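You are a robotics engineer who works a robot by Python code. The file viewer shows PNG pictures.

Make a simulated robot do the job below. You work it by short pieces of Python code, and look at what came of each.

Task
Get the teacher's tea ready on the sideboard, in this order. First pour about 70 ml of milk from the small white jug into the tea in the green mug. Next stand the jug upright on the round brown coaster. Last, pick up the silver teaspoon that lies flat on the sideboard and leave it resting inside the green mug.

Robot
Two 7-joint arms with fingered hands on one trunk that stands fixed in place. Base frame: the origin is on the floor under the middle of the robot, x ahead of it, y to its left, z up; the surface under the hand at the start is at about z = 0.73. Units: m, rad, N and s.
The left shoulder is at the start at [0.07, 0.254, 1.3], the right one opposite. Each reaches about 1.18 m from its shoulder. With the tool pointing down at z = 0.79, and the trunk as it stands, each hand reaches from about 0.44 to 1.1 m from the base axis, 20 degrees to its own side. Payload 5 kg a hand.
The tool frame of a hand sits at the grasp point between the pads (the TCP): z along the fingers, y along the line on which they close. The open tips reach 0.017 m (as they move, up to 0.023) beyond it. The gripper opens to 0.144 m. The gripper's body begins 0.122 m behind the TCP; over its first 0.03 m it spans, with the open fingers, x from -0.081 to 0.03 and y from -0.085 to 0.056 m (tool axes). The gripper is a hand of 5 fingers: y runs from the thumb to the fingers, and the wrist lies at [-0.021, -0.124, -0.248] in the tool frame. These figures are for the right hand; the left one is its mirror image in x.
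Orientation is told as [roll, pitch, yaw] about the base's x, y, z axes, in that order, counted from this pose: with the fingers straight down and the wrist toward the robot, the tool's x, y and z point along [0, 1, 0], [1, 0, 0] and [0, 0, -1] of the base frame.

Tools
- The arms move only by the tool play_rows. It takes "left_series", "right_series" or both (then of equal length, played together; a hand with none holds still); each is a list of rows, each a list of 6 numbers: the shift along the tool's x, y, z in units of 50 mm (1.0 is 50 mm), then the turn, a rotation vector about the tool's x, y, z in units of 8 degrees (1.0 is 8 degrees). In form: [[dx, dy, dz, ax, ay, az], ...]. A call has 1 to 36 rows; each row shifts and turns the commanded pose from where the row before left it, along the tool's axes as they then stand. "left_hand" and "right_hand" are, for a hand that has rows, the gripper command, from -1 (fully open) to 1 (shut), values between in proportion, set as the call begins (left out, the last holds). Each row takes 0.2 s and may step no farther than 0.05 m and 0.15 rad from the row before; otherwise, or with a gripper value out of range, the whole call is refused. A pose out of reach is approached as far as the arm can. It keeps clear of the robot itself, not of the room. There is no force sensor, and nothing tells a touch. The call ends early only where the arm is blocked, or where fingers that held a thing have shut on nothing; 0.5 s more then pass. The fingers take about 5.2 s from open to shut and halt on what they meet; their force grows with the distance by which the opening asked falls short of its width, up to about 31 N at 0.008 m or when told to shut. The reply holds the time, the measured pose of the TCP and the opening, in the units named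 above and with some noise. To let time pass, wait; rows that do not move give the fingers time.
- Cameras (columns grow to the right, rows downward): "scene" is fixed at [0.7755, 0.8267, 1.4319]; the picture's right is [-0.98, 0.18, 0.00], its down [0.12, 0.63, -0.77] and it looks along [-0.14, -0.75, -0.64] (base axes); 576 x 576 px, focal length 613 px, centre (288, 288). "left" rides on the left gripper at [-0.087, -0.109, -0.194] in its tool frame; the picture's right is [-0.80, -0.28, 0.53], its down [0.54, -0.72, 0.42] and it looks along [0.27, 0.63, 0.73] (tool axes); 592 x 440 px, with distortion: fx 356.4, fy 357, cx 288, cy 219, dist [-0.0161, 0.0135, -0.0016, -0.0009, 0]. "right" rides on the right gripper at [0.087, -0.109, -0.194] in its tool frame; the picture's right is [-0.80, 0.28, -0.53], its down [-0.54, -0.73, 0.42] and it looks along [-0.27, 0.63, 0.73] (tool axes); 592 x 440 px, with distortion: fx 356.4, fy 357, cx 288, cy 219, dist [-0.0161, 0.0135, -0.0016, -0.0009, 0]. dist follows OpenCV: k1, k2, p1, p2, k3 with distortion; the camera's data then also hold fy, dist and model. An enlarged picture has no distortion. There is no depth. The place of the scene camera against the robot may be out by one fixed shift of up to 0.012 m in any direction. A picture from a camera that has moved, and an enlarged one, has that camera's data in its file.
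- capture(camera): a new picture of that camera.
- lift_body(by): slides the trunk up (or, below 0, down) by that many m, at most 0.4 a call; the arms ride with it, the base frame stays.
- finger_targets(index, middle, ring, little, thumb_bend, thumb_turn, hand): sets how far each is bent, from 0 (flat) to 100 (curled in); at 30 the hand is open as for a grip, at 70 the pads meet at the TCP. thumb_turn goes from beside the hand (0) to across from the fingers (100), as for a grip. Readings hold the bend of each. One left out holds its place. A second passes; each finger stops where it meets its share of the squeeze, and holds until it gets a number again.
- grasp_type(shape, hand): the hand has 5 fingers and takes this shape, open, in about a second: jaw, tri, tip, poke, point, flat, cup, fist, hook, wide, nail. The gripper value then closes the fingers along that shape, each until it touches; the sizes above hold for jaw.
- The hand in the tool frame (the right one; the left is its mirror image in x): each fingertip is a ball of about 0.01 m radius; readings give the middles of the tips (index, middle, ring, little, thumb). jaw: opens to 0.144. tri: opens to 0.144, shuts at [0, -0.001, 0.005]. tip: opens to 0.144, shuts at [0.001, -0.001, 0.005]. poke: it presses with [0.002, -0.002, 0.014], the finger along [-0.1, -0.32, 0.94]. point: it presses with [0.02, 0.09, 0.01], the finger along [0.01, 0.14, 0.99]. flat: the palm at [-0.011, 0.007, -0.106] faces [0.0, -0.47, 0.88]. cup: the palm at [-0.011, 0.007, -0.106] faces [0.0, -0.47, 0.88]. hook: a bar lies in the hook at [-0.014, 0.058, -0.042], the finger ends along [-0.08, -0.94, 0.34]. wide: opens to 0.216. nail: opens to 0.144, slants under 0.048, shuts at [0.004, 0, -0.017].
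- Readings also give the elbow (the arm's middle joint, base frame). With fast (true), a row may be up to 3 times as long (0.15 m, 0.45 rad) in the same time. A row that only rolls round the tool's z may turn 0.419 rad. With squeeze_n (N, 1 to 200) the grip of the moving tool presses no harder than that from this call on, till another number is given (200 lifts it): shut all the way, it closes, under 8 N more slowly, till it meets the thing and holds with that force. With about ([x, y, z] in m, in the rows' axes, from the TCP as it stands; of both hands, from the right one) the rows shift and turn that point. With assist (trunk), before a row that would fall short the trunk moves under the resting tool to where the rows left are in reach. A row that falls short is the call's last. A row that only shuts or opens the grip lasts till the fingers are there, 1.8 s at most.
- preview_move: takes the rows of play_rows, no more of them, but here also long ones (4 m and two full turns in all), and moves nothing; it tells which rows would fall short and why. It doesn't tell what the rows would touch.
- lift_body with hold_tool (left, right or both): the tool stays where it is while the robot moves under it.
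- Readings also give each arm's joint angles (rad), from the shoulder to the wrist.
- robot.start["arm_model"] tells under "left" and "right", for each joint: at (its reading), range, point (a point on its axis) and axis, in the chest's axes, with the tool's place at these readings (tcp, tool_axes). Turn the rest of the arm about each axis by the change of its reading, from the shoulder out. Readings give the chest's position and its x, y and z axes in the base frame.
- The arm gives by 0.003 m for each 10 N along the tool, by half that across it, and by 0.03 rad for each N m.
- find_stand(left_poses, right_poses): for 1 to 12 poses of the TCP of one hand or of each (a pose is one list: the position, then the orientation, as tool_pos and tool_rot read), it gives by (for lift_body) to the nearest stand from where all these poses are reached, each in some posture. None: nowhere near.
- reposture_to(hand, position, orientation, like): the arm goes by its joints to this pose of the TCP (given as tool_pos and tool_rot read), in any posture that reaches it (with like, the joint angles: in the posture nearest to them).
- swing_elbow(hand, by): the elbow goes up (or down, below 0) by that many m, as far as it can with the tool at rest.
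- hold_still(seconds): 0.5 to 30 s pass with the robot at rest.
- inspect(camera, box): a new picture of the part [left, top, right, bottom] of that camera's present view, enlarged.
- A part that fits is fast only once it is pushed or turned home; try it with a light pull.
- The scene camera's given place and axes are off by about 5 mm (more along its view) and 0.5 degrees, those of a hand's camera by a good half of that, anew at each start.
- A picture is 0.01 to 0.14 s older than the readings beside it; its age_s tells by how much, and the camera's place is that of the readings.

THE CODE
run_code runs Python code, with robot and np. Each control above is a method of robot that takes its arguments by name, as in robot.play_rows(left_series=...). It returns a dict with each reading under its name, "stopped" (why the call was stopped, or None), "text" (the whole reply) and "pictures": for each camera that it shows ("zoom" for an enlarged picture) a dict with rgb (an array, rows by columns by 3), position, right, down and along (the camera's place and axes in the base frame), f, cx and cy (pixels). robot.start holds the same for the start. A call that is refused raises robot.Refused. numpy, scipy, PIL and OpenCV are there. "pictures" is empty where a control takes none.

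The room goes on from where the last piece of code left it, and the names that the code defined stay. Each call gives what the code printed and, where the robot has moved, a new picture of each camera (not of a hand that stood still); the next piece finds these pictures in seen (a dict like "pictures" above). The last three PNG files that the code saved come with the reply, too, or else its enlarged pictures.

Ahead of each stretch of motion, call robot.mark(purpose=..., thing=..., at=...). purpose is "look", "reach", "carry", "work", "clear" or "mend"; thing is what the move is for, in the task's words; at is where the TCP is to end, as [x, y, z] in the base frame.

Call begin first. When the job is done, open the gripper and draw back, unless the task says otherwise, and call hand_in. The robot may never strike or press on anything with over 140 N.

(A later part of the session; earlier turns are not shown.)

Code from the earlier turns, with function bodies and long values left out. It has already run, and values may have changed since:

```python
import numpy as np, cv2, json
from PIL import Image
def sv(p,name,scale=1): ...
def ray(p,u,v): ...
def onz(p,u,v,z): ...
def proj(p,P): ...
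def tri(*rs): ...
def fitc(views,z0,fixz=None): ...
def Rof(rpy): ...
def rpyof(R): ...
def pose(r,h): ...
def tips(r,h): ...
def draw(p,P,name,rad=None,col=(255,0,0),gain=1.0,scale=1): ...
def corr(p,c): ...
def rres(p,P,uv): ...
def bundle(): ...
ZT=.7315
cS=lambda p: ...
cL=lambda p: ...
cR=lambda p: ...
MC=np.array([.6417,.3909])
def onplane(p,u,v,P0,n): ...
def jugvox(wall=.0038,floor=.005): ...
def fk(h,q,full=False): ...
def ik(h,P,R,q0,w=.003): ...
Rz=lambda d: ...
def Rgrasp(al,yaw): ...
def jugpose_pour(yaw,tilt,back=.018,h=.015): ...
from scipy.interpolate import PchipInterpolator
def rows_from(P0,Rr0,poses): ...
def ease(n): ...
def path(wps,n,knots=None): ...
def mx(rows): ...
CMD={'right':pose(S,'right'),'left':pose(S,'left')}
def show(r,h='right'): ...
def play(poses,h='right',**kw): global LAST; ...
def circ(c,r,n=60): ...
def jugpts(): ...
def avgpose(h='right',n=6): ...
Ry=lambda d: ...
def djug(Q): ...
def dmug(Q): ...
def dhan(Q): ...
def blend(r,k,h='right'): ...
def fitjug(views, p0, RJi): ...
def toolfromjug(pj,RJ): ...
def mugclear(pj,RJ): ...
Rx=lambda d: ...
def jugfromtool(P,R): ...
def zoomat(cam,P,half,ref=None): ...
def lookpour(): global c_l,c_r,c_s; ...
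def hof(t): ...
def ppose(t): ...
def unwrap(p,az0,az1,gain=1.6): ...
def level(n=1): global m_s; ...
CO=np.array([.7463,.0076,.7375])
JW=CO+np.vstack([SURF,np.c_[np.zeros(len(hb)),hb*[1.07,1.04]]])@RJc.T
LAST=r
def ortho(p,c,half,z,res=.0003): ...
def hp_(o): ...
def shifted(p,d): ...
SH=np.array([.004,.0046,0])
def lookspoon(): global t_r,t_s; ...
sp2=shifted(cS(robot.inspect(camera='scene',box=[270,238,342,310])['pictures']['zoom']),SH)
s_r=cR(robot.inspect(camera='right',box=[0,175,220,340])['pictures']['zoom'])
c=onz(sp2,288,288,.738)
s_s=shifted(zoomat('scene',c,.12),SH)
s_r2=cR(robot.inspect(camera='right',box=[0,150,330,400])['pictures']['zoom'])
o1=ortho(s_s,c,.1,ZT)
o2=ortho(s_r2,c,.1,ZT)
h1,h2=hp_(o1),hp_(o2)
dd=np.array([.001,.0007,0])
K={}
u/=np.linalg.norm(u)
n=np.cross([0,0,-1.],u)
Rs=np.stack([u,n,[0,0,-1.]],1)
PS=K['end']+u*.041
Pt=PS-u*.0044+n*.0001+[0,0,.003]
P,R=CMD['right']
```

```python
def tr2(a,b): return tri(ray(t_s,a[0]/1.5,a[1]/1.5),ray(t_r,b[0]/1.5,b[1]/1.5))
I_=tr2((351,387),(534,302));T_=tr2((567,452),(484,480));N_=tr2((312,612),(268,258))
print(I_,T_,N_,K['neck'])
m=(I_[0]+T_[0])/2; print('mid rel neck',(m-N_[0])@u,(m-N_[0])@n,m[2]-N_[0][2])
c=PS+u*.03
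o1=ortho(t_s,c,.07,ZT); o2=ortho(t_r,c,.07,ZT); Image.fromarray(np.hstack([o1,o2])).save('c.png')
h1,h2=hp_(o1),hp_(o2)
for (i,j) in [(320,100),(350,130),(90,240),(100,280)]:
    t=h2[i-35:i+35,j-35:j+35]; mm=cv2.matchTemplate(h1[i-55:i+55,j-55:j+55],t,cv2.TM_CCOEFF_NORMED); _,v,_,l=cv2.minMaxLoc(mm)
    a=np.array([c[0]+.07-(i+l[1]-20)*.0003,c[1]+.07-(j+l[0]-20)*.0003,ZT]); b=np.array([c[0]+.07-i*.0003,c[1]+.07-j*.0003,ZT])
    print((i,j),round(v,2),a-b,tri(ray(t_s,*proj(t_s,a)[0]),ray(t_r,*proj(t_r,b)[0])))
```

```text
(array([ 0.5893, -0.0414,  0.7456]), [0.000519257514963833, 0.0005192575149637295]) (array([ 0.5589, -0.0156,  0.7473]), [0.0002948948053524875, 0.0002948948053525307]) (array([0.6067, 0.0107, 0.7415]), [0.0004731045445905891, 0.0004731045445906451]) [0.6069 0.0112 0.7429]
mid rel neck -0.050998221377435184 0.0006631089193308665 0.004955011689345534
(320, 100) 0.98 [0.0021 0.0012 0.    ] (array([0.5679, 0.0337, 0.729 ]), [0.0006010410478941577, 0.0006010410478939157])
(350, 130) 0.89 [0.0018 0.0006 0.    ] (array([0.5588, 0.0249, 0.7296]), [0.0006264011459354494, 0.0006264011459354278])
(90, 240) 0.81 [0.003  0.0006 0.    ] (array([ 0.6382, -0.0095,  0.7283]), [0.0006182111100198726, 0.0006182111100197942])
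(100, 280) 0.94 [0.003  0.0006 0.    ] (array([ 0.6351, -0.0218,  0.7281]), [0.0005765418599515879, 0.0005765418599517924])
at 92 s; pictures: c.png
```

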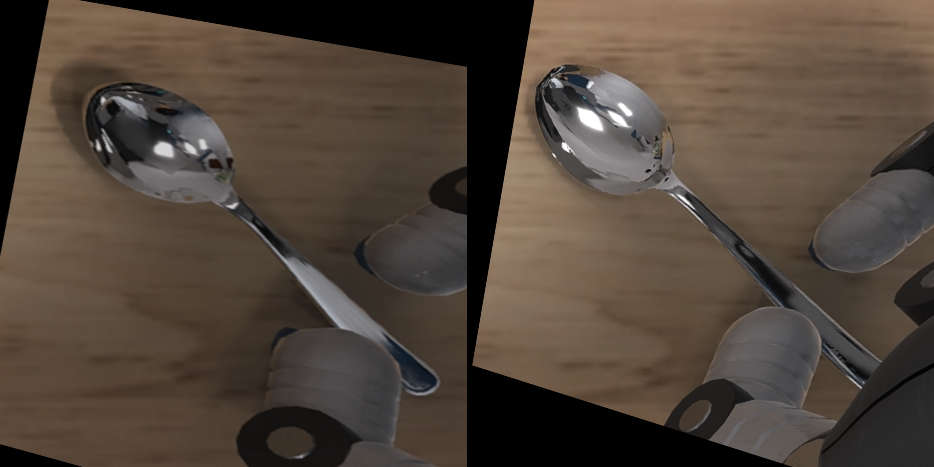

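```python
P,R=CMD['right']
r=play(path([(P,R),(P-n*.001+[0,0,-.0065],R)],3))
r=play([CMD['right']],right_hand=1,squeeze_n=5)
lookspoon()
```

```text
t 92.5 stopped None pos [ 0.5718 -0.0309  0.725 ] err [ 0.0017 -0.0004 -0.003 ] rot err [-0.0032 -0.0038 -0.0009] w 0.016 bend [73.0, 93.0, 95.0, 96.0, 49.0, 100.0] 
 q [0.899, 0.384, -1.599, 1.899, 0.363, -1.915, 2.175] chest [0.0042, 0.0026, 1.2999] 
 tips [[0.004, 0.0183, -0.016], [-0.0126, -0.0047, -0.0666], [-0.0346, -0.01, -0.0794], [-0.0518, -0.0117, -0.0881], [0.0031, -0.0211, -0.0171]]
t 94.1 stopped None pos [ 0.5717 -0.0311  0.7251] err [ 0.0016 -0.0006 -0.0029] rot err [-0.0032 -0.0038 -0.0009] w 0.0012 bend [75.0, 97.0, 98.0, 99.0, 55.0, 100.0] 
 q [0.899, 0.384, -1.599, 1.899, 0.363, -1.915, 2.175] chest [0.0042, 0.0026, 1.2999] 
 tips [[0.0058, 0.0088, -0.0162], [-0.0125, -0.0063, -0.0758], [-0.0351, -0.0098, -0.0861], [-0.0508, -0.0095, -0.0938], [0.0039, -0.012, -0.0179]]
mid tips rel PS (u,n,z) 0.0010702120319070324 -0.0009985744222064824 [0.0098 0.0114]
at 94 s; pictures: scene, right, a.png, b.png
```

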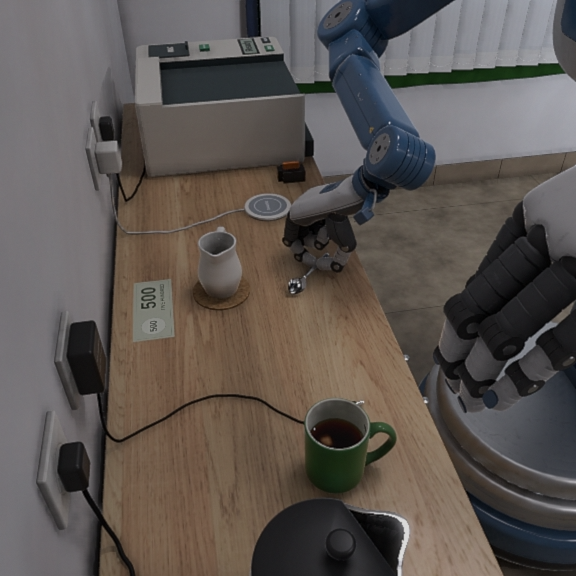

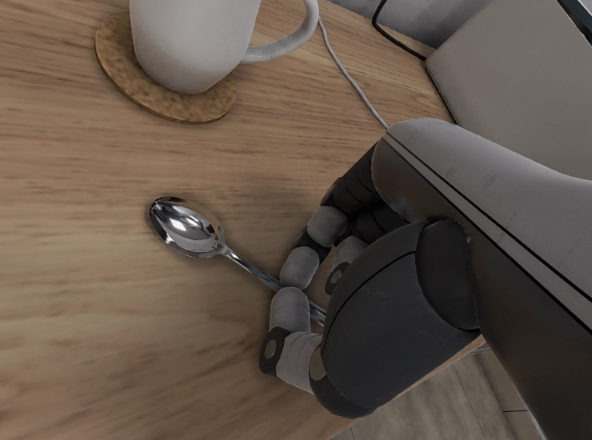

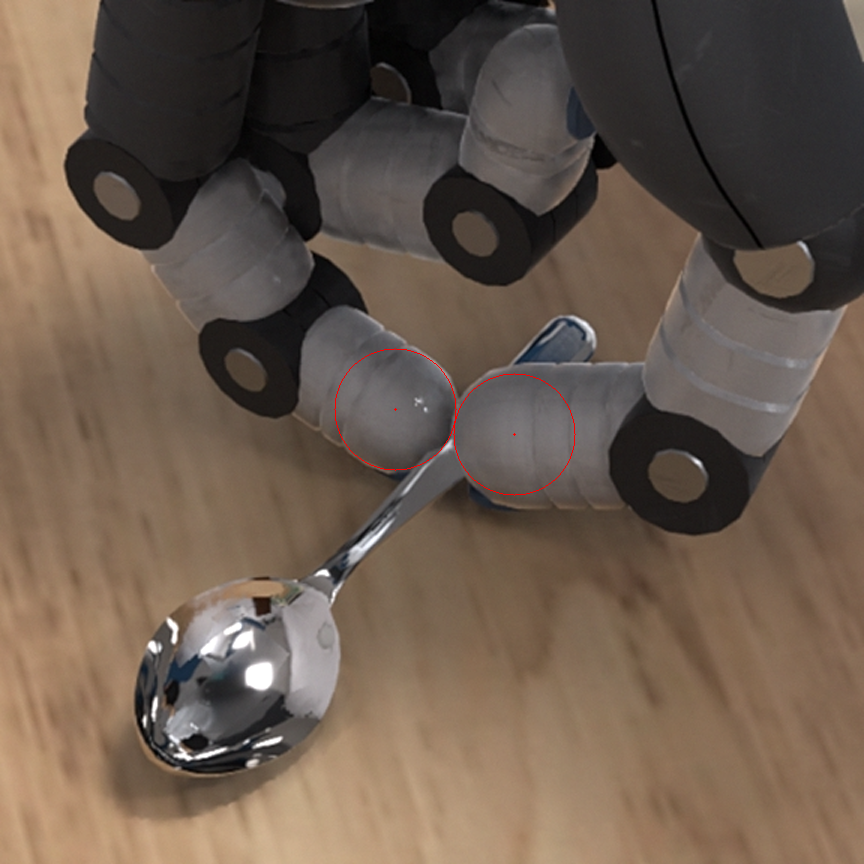

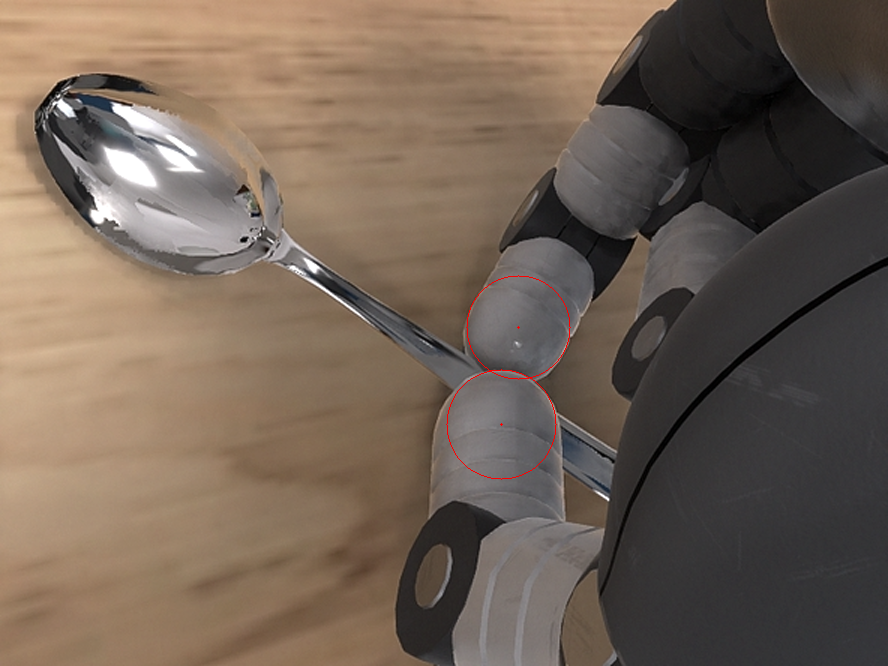

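```python
robot.mark(purpose='carry',thing='silver teaspoon into the green mug',at=[.66,.39,.83])
P,R=CMD['right']
r=play([(P+[0,0,z],R) for z in (.005,.012,.02,.028)])
lookspoon()
```

```text
t 95.3 stopped None pos [ 0.5715 -0.0321  0.7531] err [ 0.0014 -0.0016 -0.0029] rot err [-0.0031 -0.0052 -0.0009] w 0.0002 bend [75.0, 100.0, 100.0, 100.0, 55.0, 100.0] 
 q [0.927, 0.389, -1.578, 1.944, 0.396, -1.957, 2.169] chest [0.0049, 0.0032, 1.2984] 
 tips [[0.0058, 0.0088, -0.0162], [-0.0119, -0.0048, -0.0807], [-0.0355, -0.007, -0.091], [-0.0515, -0.0076, -0.0988], [0.0039, -0.012, -0.0179]]
mid tips rel PS (u,n,z) 0.00016297907213481865 -0.0005181165682365166 [0.0379 0.0394]
at 95 s; pictures: scene, right, a.png, b.png
```

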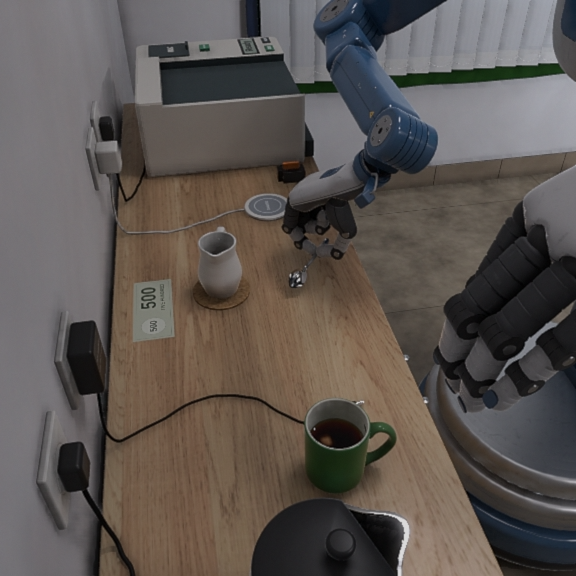

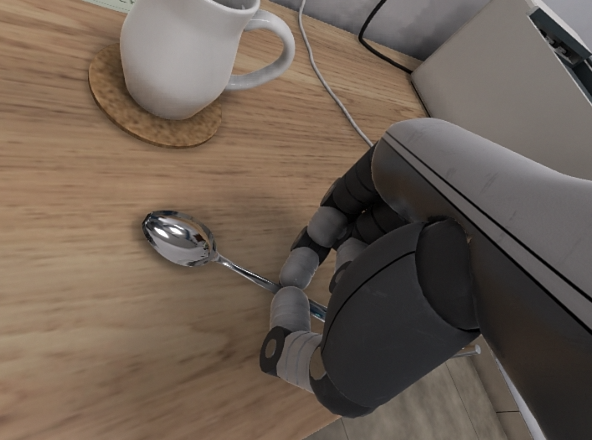

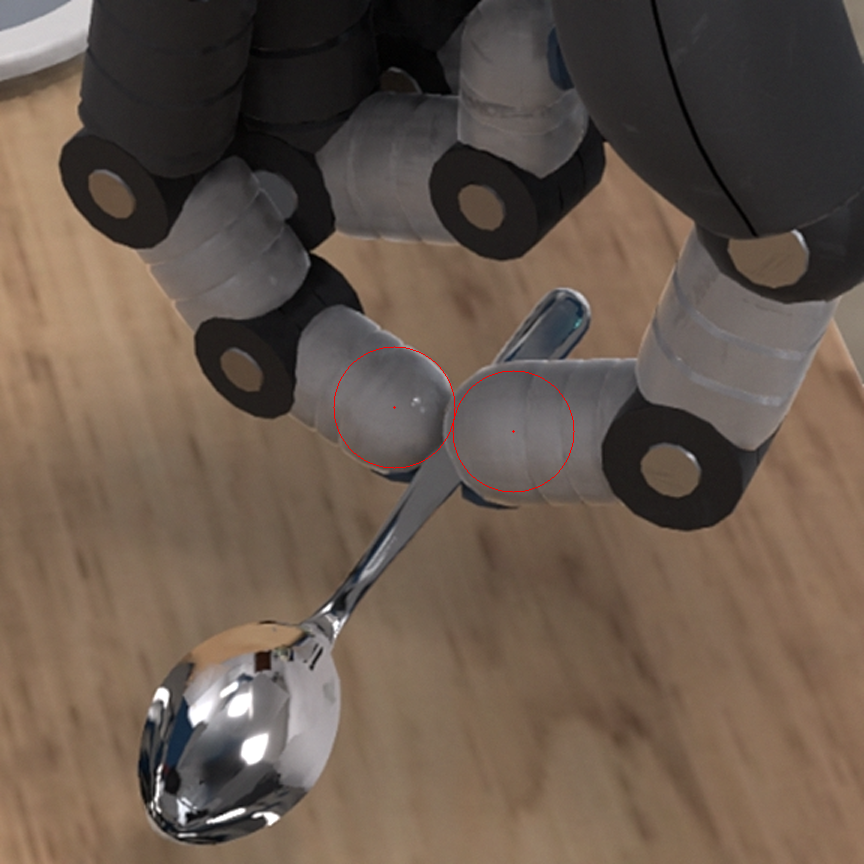

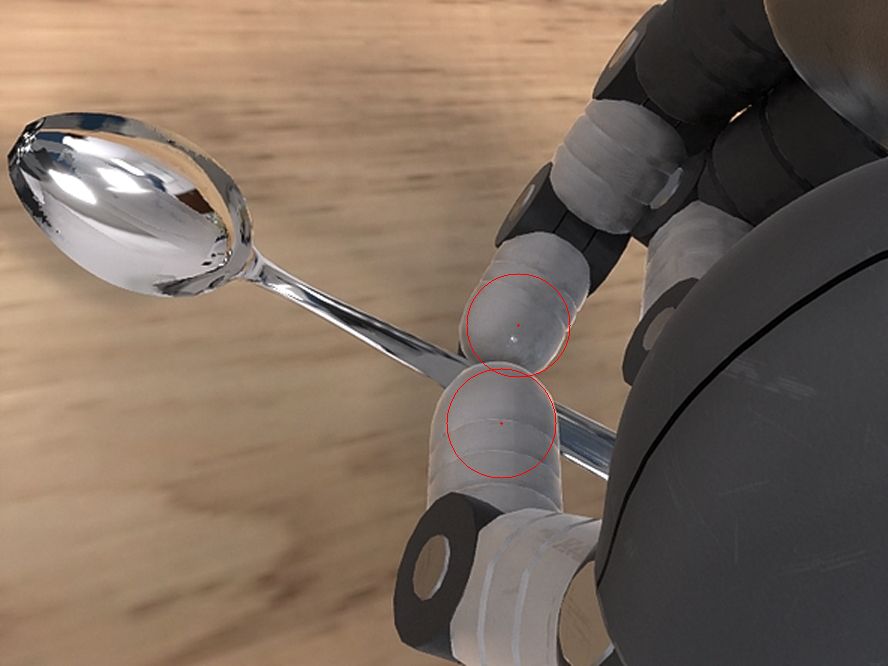

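```python
P,R=pose(LAST,'right')
for nm,a,b in [('tip',(163,828),(20,140)),('neck',(318,628),(252,265)),('idx',(392,408),(513,325))]:
    Q,e=tr2(a,b); print(nm,Q,np.round(e,4),'tool',R.T@(Q-P),'h',Q[2]-ZT)
pz_s=shifted(zoomat('scene',P+R@[.004,0,-.01],.04),SH)
Image.fromarray(np.clip(pz_s['rgb']*1.8,0,255).astype(np.uint8)).resize((864,864),Image.LANCZOS).save('a.png')
pl=robot.capture(camera='left')['pictures']['left']; print(proj(cL(pl),P))
t_r2=zoomat('right',tips(LAST,'right')[[0,4]].mean(0)+u*.015,.06); sv(t_r2,'b.png',1.5)
```

```text
tip [0.6351 0.0455 0.7523] [0.0004 0.0004] tool [ 0.1003 -0.0021  0.0009] h 0.020830033923717073
neck [0.6038 0.0134 0.7622] [0.0006 0.0006] tool [ 0.0555 -0.005  -0.0091] h 0.030688668457697466
idx [ 0.5822 -0.0322  0.7697] [0.0003 0.0003] tool [ 0.0069  0.0084 -0.0166] h 0.038237812698978524
[[963.2161  44.2373]]
at 95 s; pictures: a.png, b.png
```

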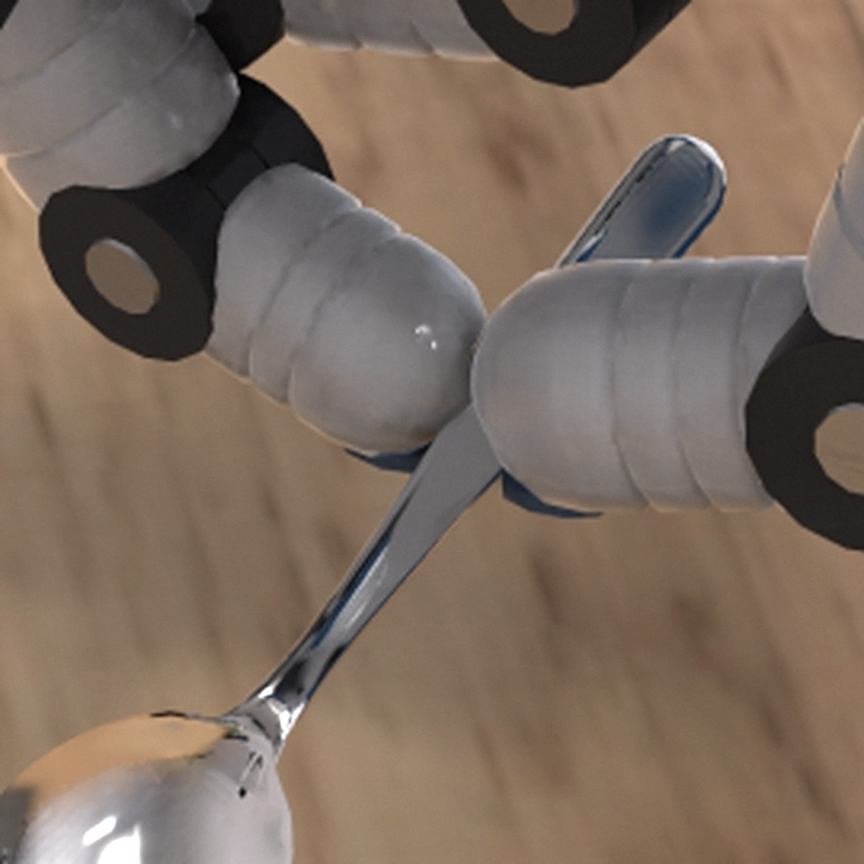

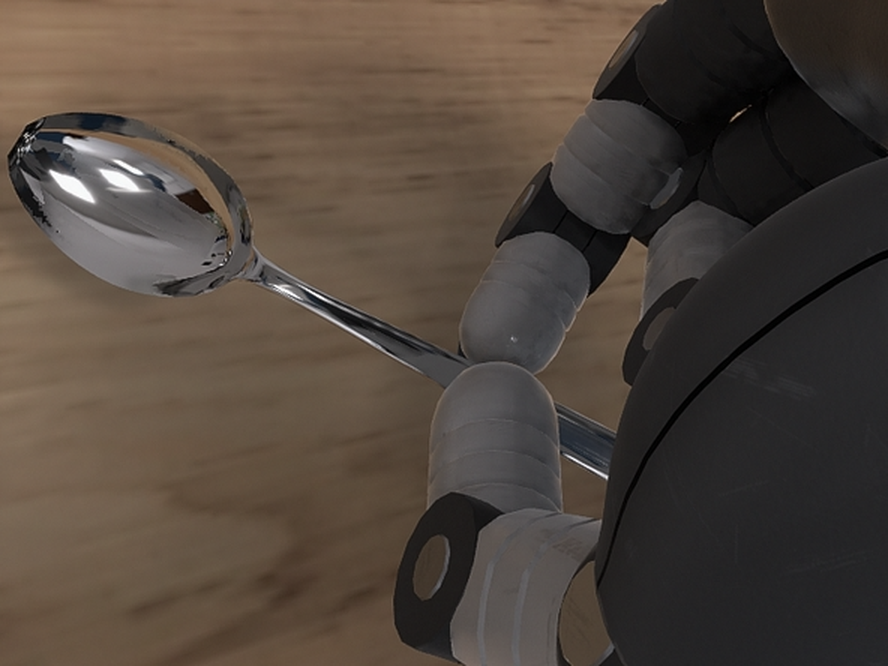

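```python
SPT=np.array([[.099,-.002,.001],[.078,0,.007],[.078,.013,-.008],[.078,-.018,0],[.0545,-.005,-.009],[.03,-.003,-.01],[-.036,0,-.014]])
YI=100; AI=157
Ri=Rgrasp(AI,YI); f=Ri[:,2]*[1,1,0]; f/=np.linalg.norm(f); lat=Ri[:,1]
Pin=np.array([*MC,.843])+f*.025+lat*.002
Pab=Pin+[0,0,.098]
P,R=CMD['right']; y0=np.degrees(np.arctan2(R[1,1],R[0,1])); print(y0,np.abs(Rgrasp(90,y0)-R).max())
kn=[0,.25,.7,1]
fp=PchipInterpolator(kn,[P,[.583,.07,.85],[.662,.335,.925],Pab]); fa=PchipInterpolator(kn,[90,92,120,AI]); fy=PchipInterpolator(kn,[y0,8,82,YI])
N=34; v=np.minimum(1,np.minimum(np.arange(1,N+1),np.arange(N,0,-1))/5); ss=np.minimum(np.cumsum(v)/v.sum(),1)
ps=[(fp(s),Rgrasp(float(fa(s)),float(fy(s)))) for s in ss]
print([round(float(min(dmug(p+r_@t) for t in SPT)),3) for p,r_ in ps])
hp=np.array([[0,.06,-.055],[-.03,.05,-.05],[-.07,.04,-.06],[-.08,0,-.08]])
print(min(float(min(np.linalg.norm(JW-(p+r_@t),axis=1).min() for t in hp)) for p,r_ in ps))
rows=rows_from(P,R,ps); print(mx(rows)); pv=robot.preview_move(right_series=rows_from(P,R,ps+[(Pin,Ri)]))['text']; print(pv)
assert 'every row' in pv and mx(rows)[1]<.15
r=play(ps)
def lookin():
    global t_s,t_r,t_l
    P,R=pose(LAST,'right'); W=np.vstack([P+SPT@R.T,tips(LAST,'right')[[0,4]],circ([*MC,.8258],.0395,24)])
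    c=(P+[*MC,.82])/2
    t_s=zoomat('scene',c,.1); t_r=zoomat('right',c,.1); t_l=zoomat('left',c,.09)
    draw(t_s,W,'a.png',gain=1.5,scale=1.5); draw(t_r,W,'b.png',gain=1.2,scale=1.5); draw(t_l,W,'c.png',gain=1.2,scale=1.5)
lookin()
```

```text
-40.5113953453412 6.123233995736766e-17
[0.302, 0.295, 0.284, 0.27, 0.254, 0.24, 0.226, 0.213, 0.202, 0.192, 0.181, 0.169, 0.158, 0.146, 0.132, 0.119, 0.107, 0.097, 0.087, 0.077, 0.069, 0.063, 0.059, 0.056, 0.053, 0.047, 0.042, 0.037, 0.033, 0.032, 0.032, 0.034, 0.035, 0.036]
0.08800014929734061
(np.float64(0.025271442837092407), np.float64(0.11577135321165737))
every row is in reach
right fingertips at the last pose, as now bent (base frame): [[0.648, 0.403, 0.843], [0.598, 0.381, 0.884], [0.599, 0.378, 0.91], [0.599, 0.377, 0.927], [0.651, 0.382, 0.846]]
t 102.8 stopped None pos [0.6651 0.3958 0.9384] err [-0.0009 -0.0014 -0.0026] rot err [ 0.0013 -0.0014  0.0037] w 0.0004 bend [75.0, 100.0, 100.0, 100.0, 56.0, 100.0] 
 q [1.049, -0.038, -1.595, 1.621, -0.082, -0.853, -0.068] chest [0.0062, 0.0056, 1.2989] 
 tips [[0.0058, 0.0088, -0.0162], [-0.0119, -0.0048, -0.0807], [-0.0355, -0.007, -0.091], [-0.0515, -0.0076, -0.0988], [0.003, -0.0112, -0.0185]]
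at 103 s; pictures: scene, right, a.png, b.png, c.png
```

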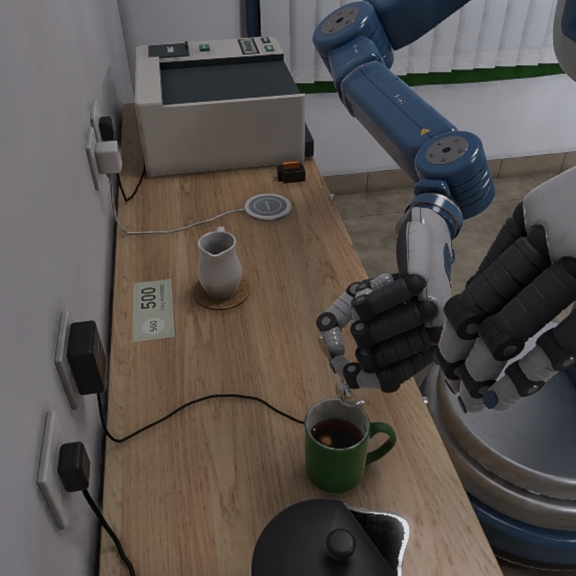

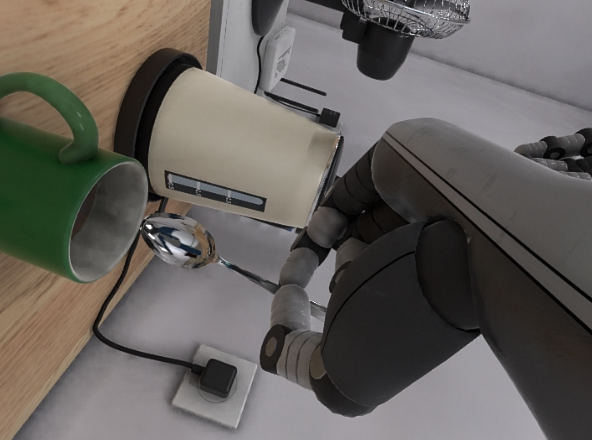

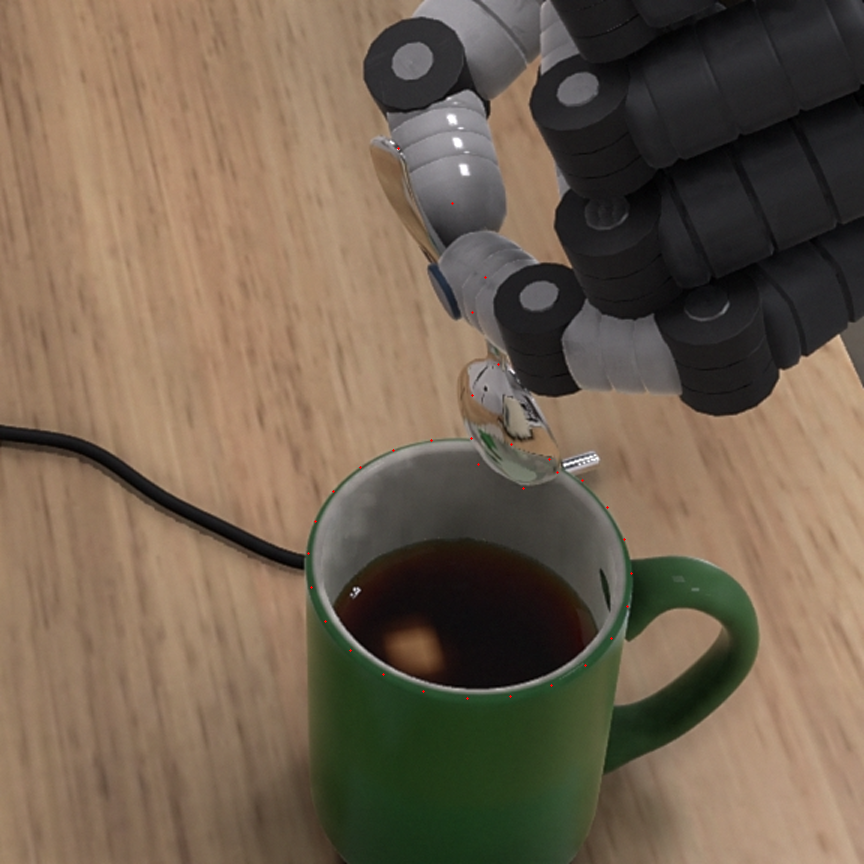

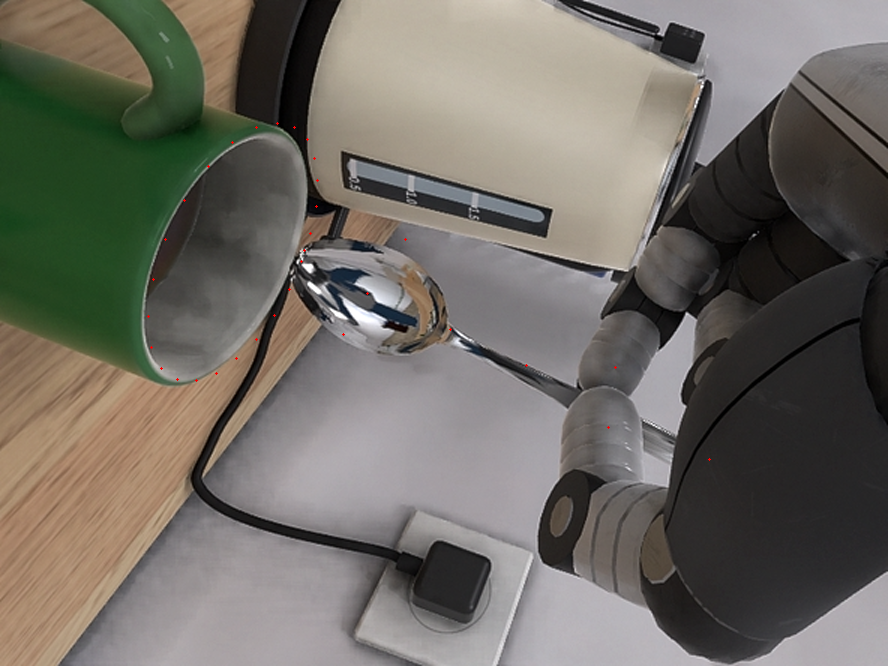

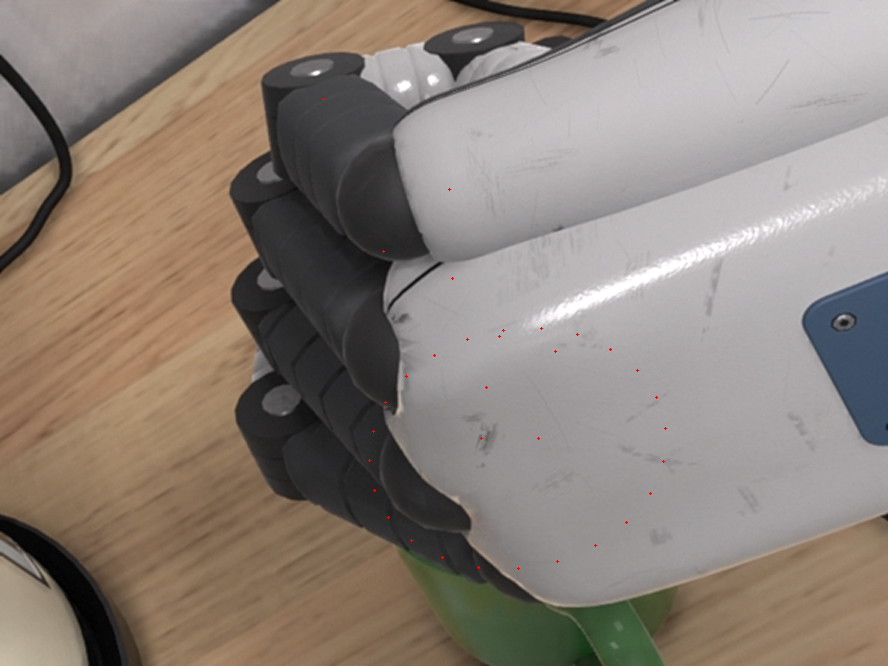

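```python
P,R=CMD['right']
r=play(path([(P,R),(Pin+f*.002,Ri)],13))
lookin()
```

```text
t 106.4 stopped None pos [0.668  0.3973 0.8421] err [ 0.0001 -0.0003 -0.0009] rot err [ 0.0013 -0.0014  0.0037] w 0.0004 bend [75.0, 100.0, 100.0, 100.0, 56.0, 100.0] 
 q [0.915, -0.049, -1.625, 1.47, -0.265, -0.724, 0.002] chest [0.006, 0.0055, 1.2994] 
 tips [[0.0058, 0.0088, -0.0162], [-0.0119, -0.0048, -0.0807], [-0.0355, -0.007, -0.091], [-0.0515, -0.0076, -0.0988], [0.0041, -0.0113, -0.0189]]
at 109 s; pictures: scene, right, a.png, b.png, c.png
```

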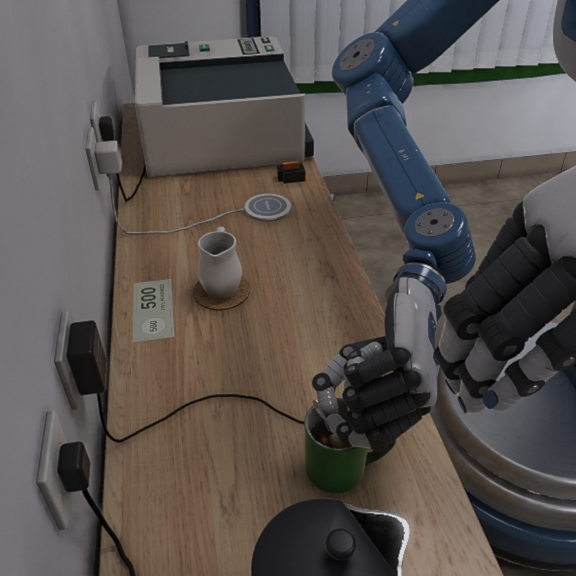

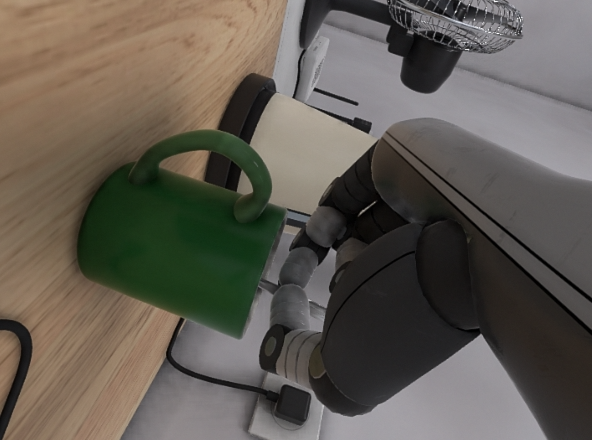

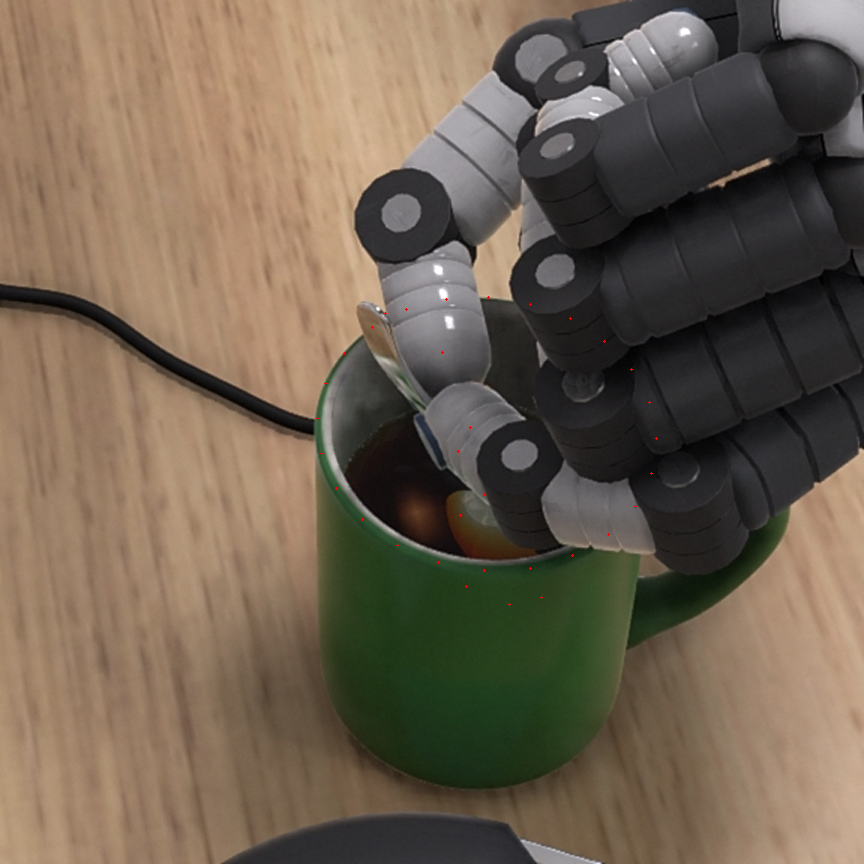

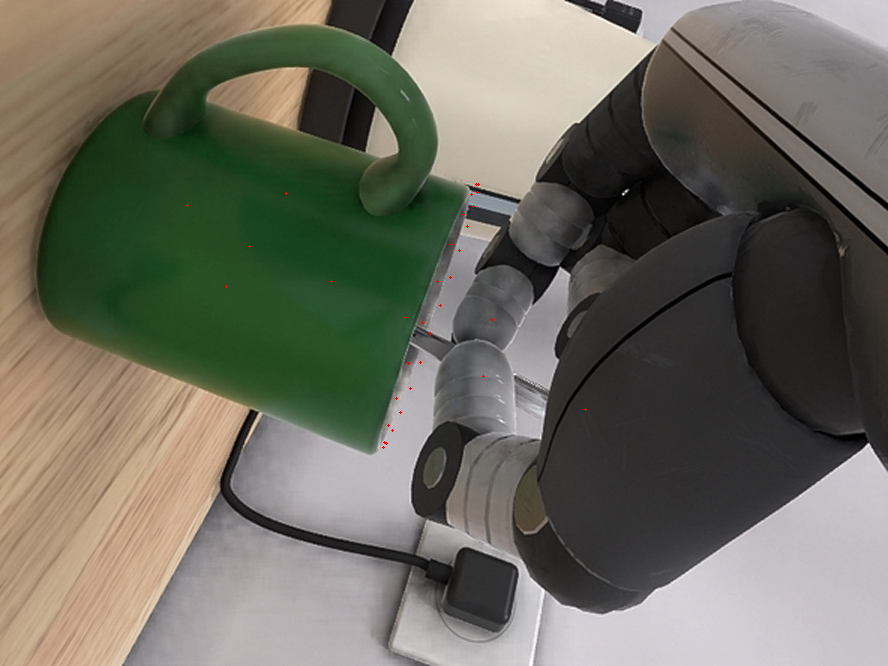

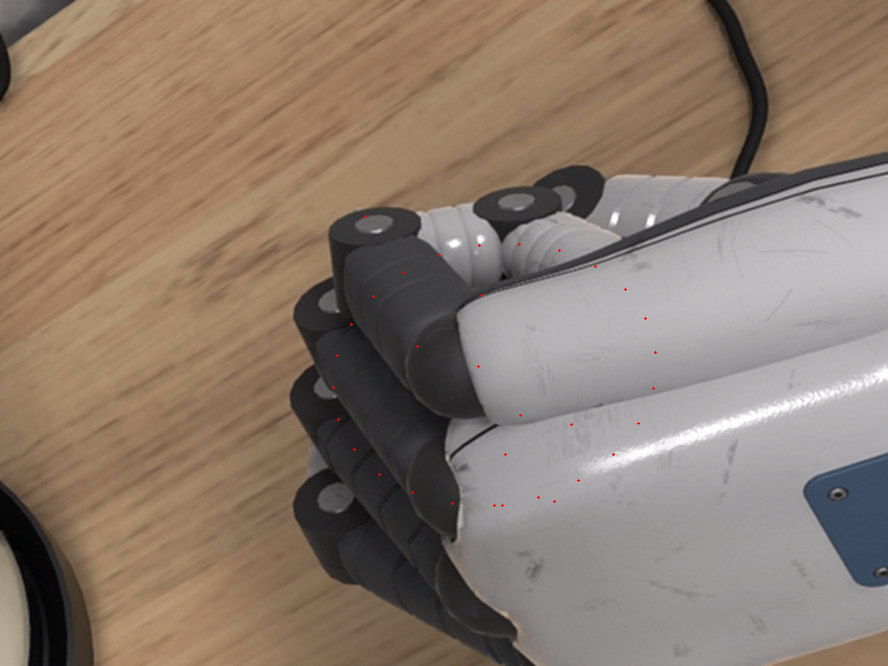

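```python
P,R=CMD['right']
r=play(path([(P,R),(P+[0,0,-.004]+f*.002,R)],2))
robot.mark(purpose='clear',thing='silver teaspoon',at=[.6,.3,.98])
r=play([CMD['right']],right_hand=.68)
lookin()
```

```text
t 113.7 stopped None pos [0.6707 0.3969 0.8376] err [ 0.0008 -0.001  -0.0014] rot err [ 0.0013 -0.0014  0.0037] w 0.0004 bend [75.0, 100.0, 100.0, 100.0, 57.0, 100.0] 
 q [0.909, -0.049, -1.623, 1.459, -0.272, -0.716, 0.005] chest [0.006, 0.0056, 1.2994] 
 tips [[0.0063, 0.008, -0.0162], [-0.0119, -0.0048, -0.0807], [-0.0355, -0.007, -0.091], [-0.0515, -0.0076, -0.0988], [0.0039, -0.0107, -0.0183]]
t 115.3 stopped None pos [0.6709 0.3968 0.8376] err [ 0.001  -0.0011 -0.0014] rot err [ 0.0013 -0.0014  0.0037] w 0.0239 bend [72.0, 93.0, 95.0, 96.0, 49.0, 100.0] 
 q [0.909, -0.051, -1.623, 1.459, -0.272, -0.716, 0.005] chest [0.006, 0.0055, 1.2994] 
 tips [[0.0028, 0.022, -0.0159], [-0.0118, -0.0067, -0.0674], [-0.0356, -0.0103, -0.0797], [-0.0519, -0.0108, -0.0879], [0.0032, -0.0225, -0.0175]]
at 118 s; pictures: scene, right, a.png, b.png, c.png
```

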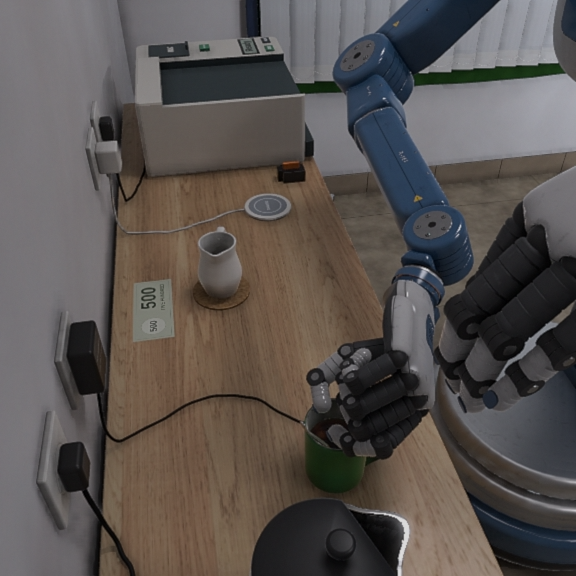

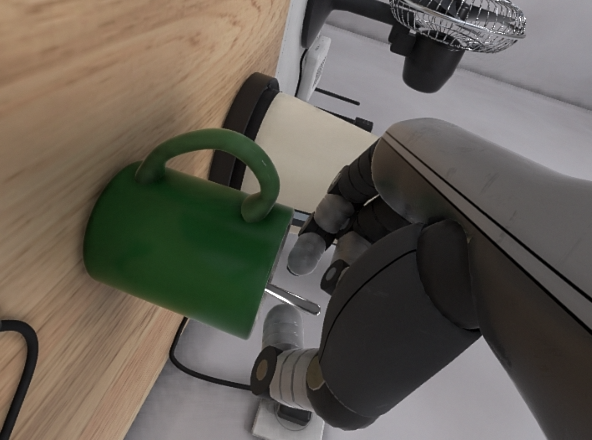

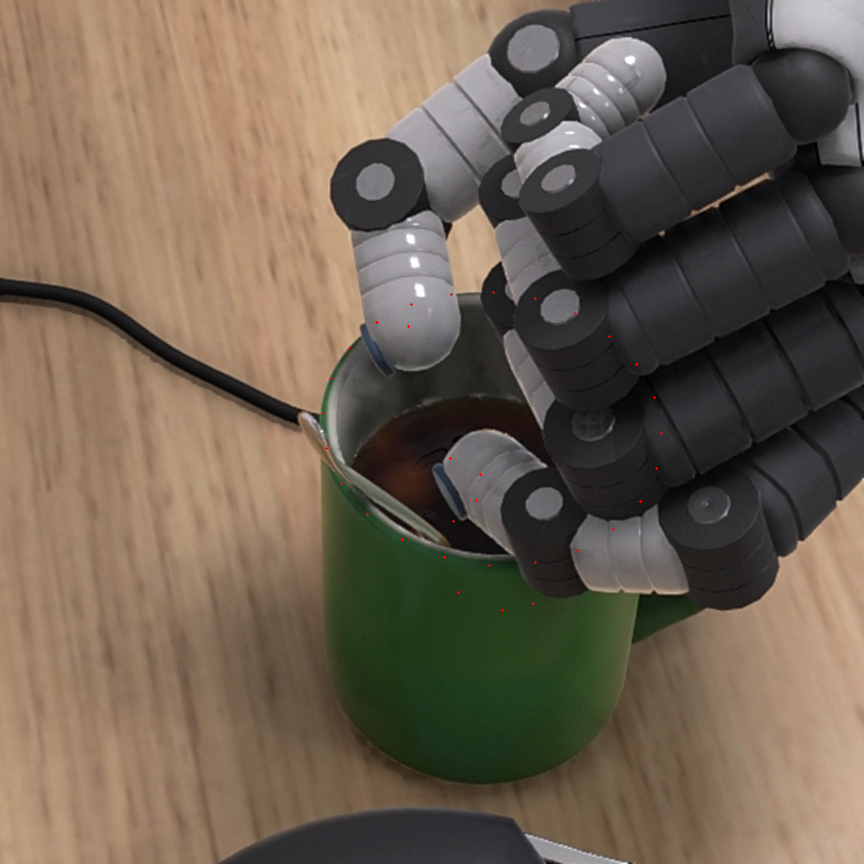

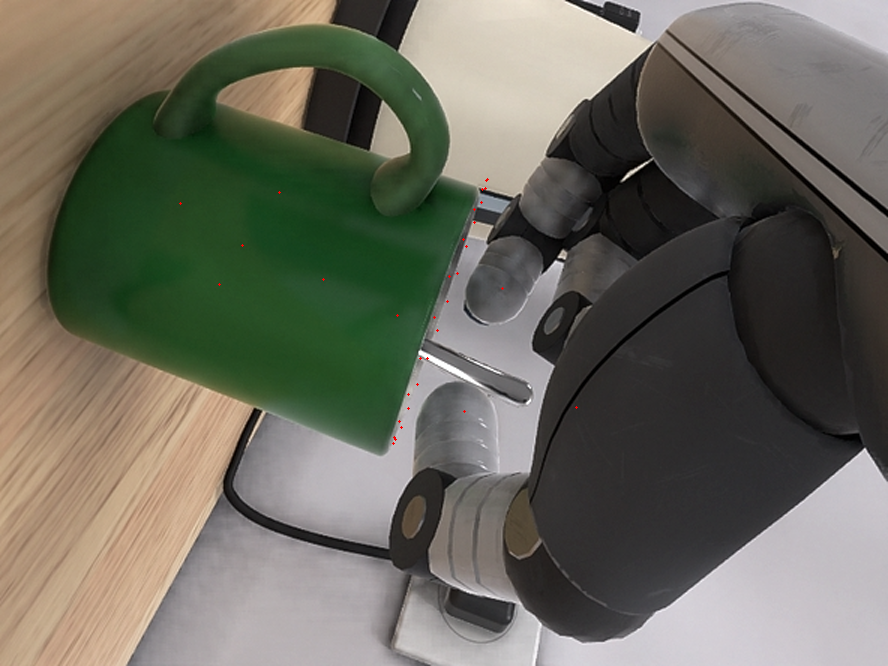

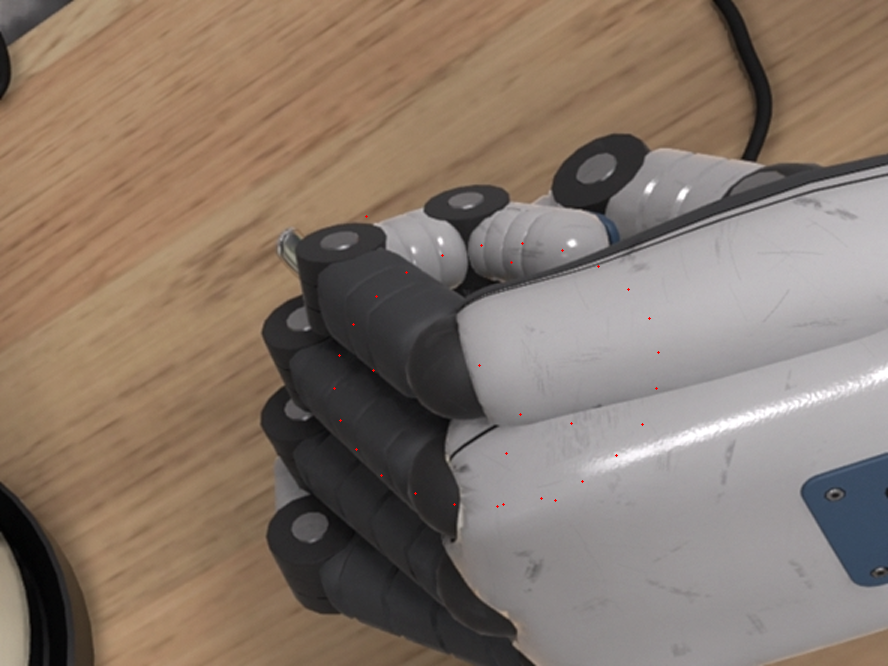

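```python
P,R=CMD['right']
Pe=np.array([.63,.2,1.0])
kn=[0,.3,1]
fp=PchipInterpolator(kn,[P,P+[-.025,-.01,.075],Pe]); fa=PchipInterpolator(kn,[AI,AI-2,125]); fy=PchipInterpolator(kn,[YI,YI-2,70])
N=18; v=np.minimum(1,np.minimum(np.arange(1,N+1)/3,np.arange(N,0,-1)/7)); ss=np.minimum(np.cumsum(v)/v.sum(),1)
ps=[(fp(s),Rgrasp(float(fa(s)),float(fy(s)))) for s in ss]
print([p[0]-P for p in ps[:4]])
rows=rows_from(P,R,ps); pv=robot.preview_move(right_series=rows)['text']; print(mx(rows),pv)
assert 'every row' in pv and mx(rows)[1]<.15
robot.mark(purpose='clear',thing='silver teaspoon',at=[float(v) for v in Pe])
r=play(ps,right_hand=-1)
f1=zoomat('scene',[.66,.39,.79],.13); f2=zoomat('left',[.66,.38,.79],.12); f3=zoomat('scene',CO+[0,0,.04],.1)
for p,nm in ((f1,'a.png'),(f2,'b.png'),(f3,'c.png')):
    Image.fromarray(np.clip(p['rgb']*1.35,0,255).astype(np.uint8)).resize((int(p['rgb'].shape[1]*1.5),int(p['rgb'].shape[0]*1.5)),Image.LANCZOS).save(nm)
```

```text
[array([-0.0024, -0.0001,  0.0069]), array([-0.0073, -0.0007,  0.0204]), array([-0.0143, -0.0027,  0.04  ]), array([-0.0202, -0.0057,  0.0576])]
(np.float64(0.025016651865610154), np.float64(0.08919049561176363)) every row is in reach
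right fingertips at the last pose, as now bent (base frame): [[0.627, 0.224, 1.01], [0.601, 0.204, 1.06], [0.611, 0.196, 1.083], [0.619, 0.192, 1.1], [0.611, 0.182, 1.01]]
t 126.2 stopped None pos [0.6313 0.1994 0.9987] err [ 0.0013 -0.0006 -0.0013] rot err [0.0035 0.0007 0.0033] w 0.1318 bend [31.0, 93.0, 95.0, 96.0, 32.0, 97.0] 
 q [1.016, 0.138, -1.253, 1.986, 0.382, -1.499, 0.103] chest [0.0057, 0.0041, 1.2998] 
 tips [[0.0001, 0.0809, 0.0038], [-0.0118, -0.0067, -0.0674], [-0.0356, -0.0103, -0.0797], [-0.0519, -0.0108, -0.0879], [-0.001, -0.0829, 0.0027]]
at 129 s; pictures: scene, right, a.png, b.png, c.png
```

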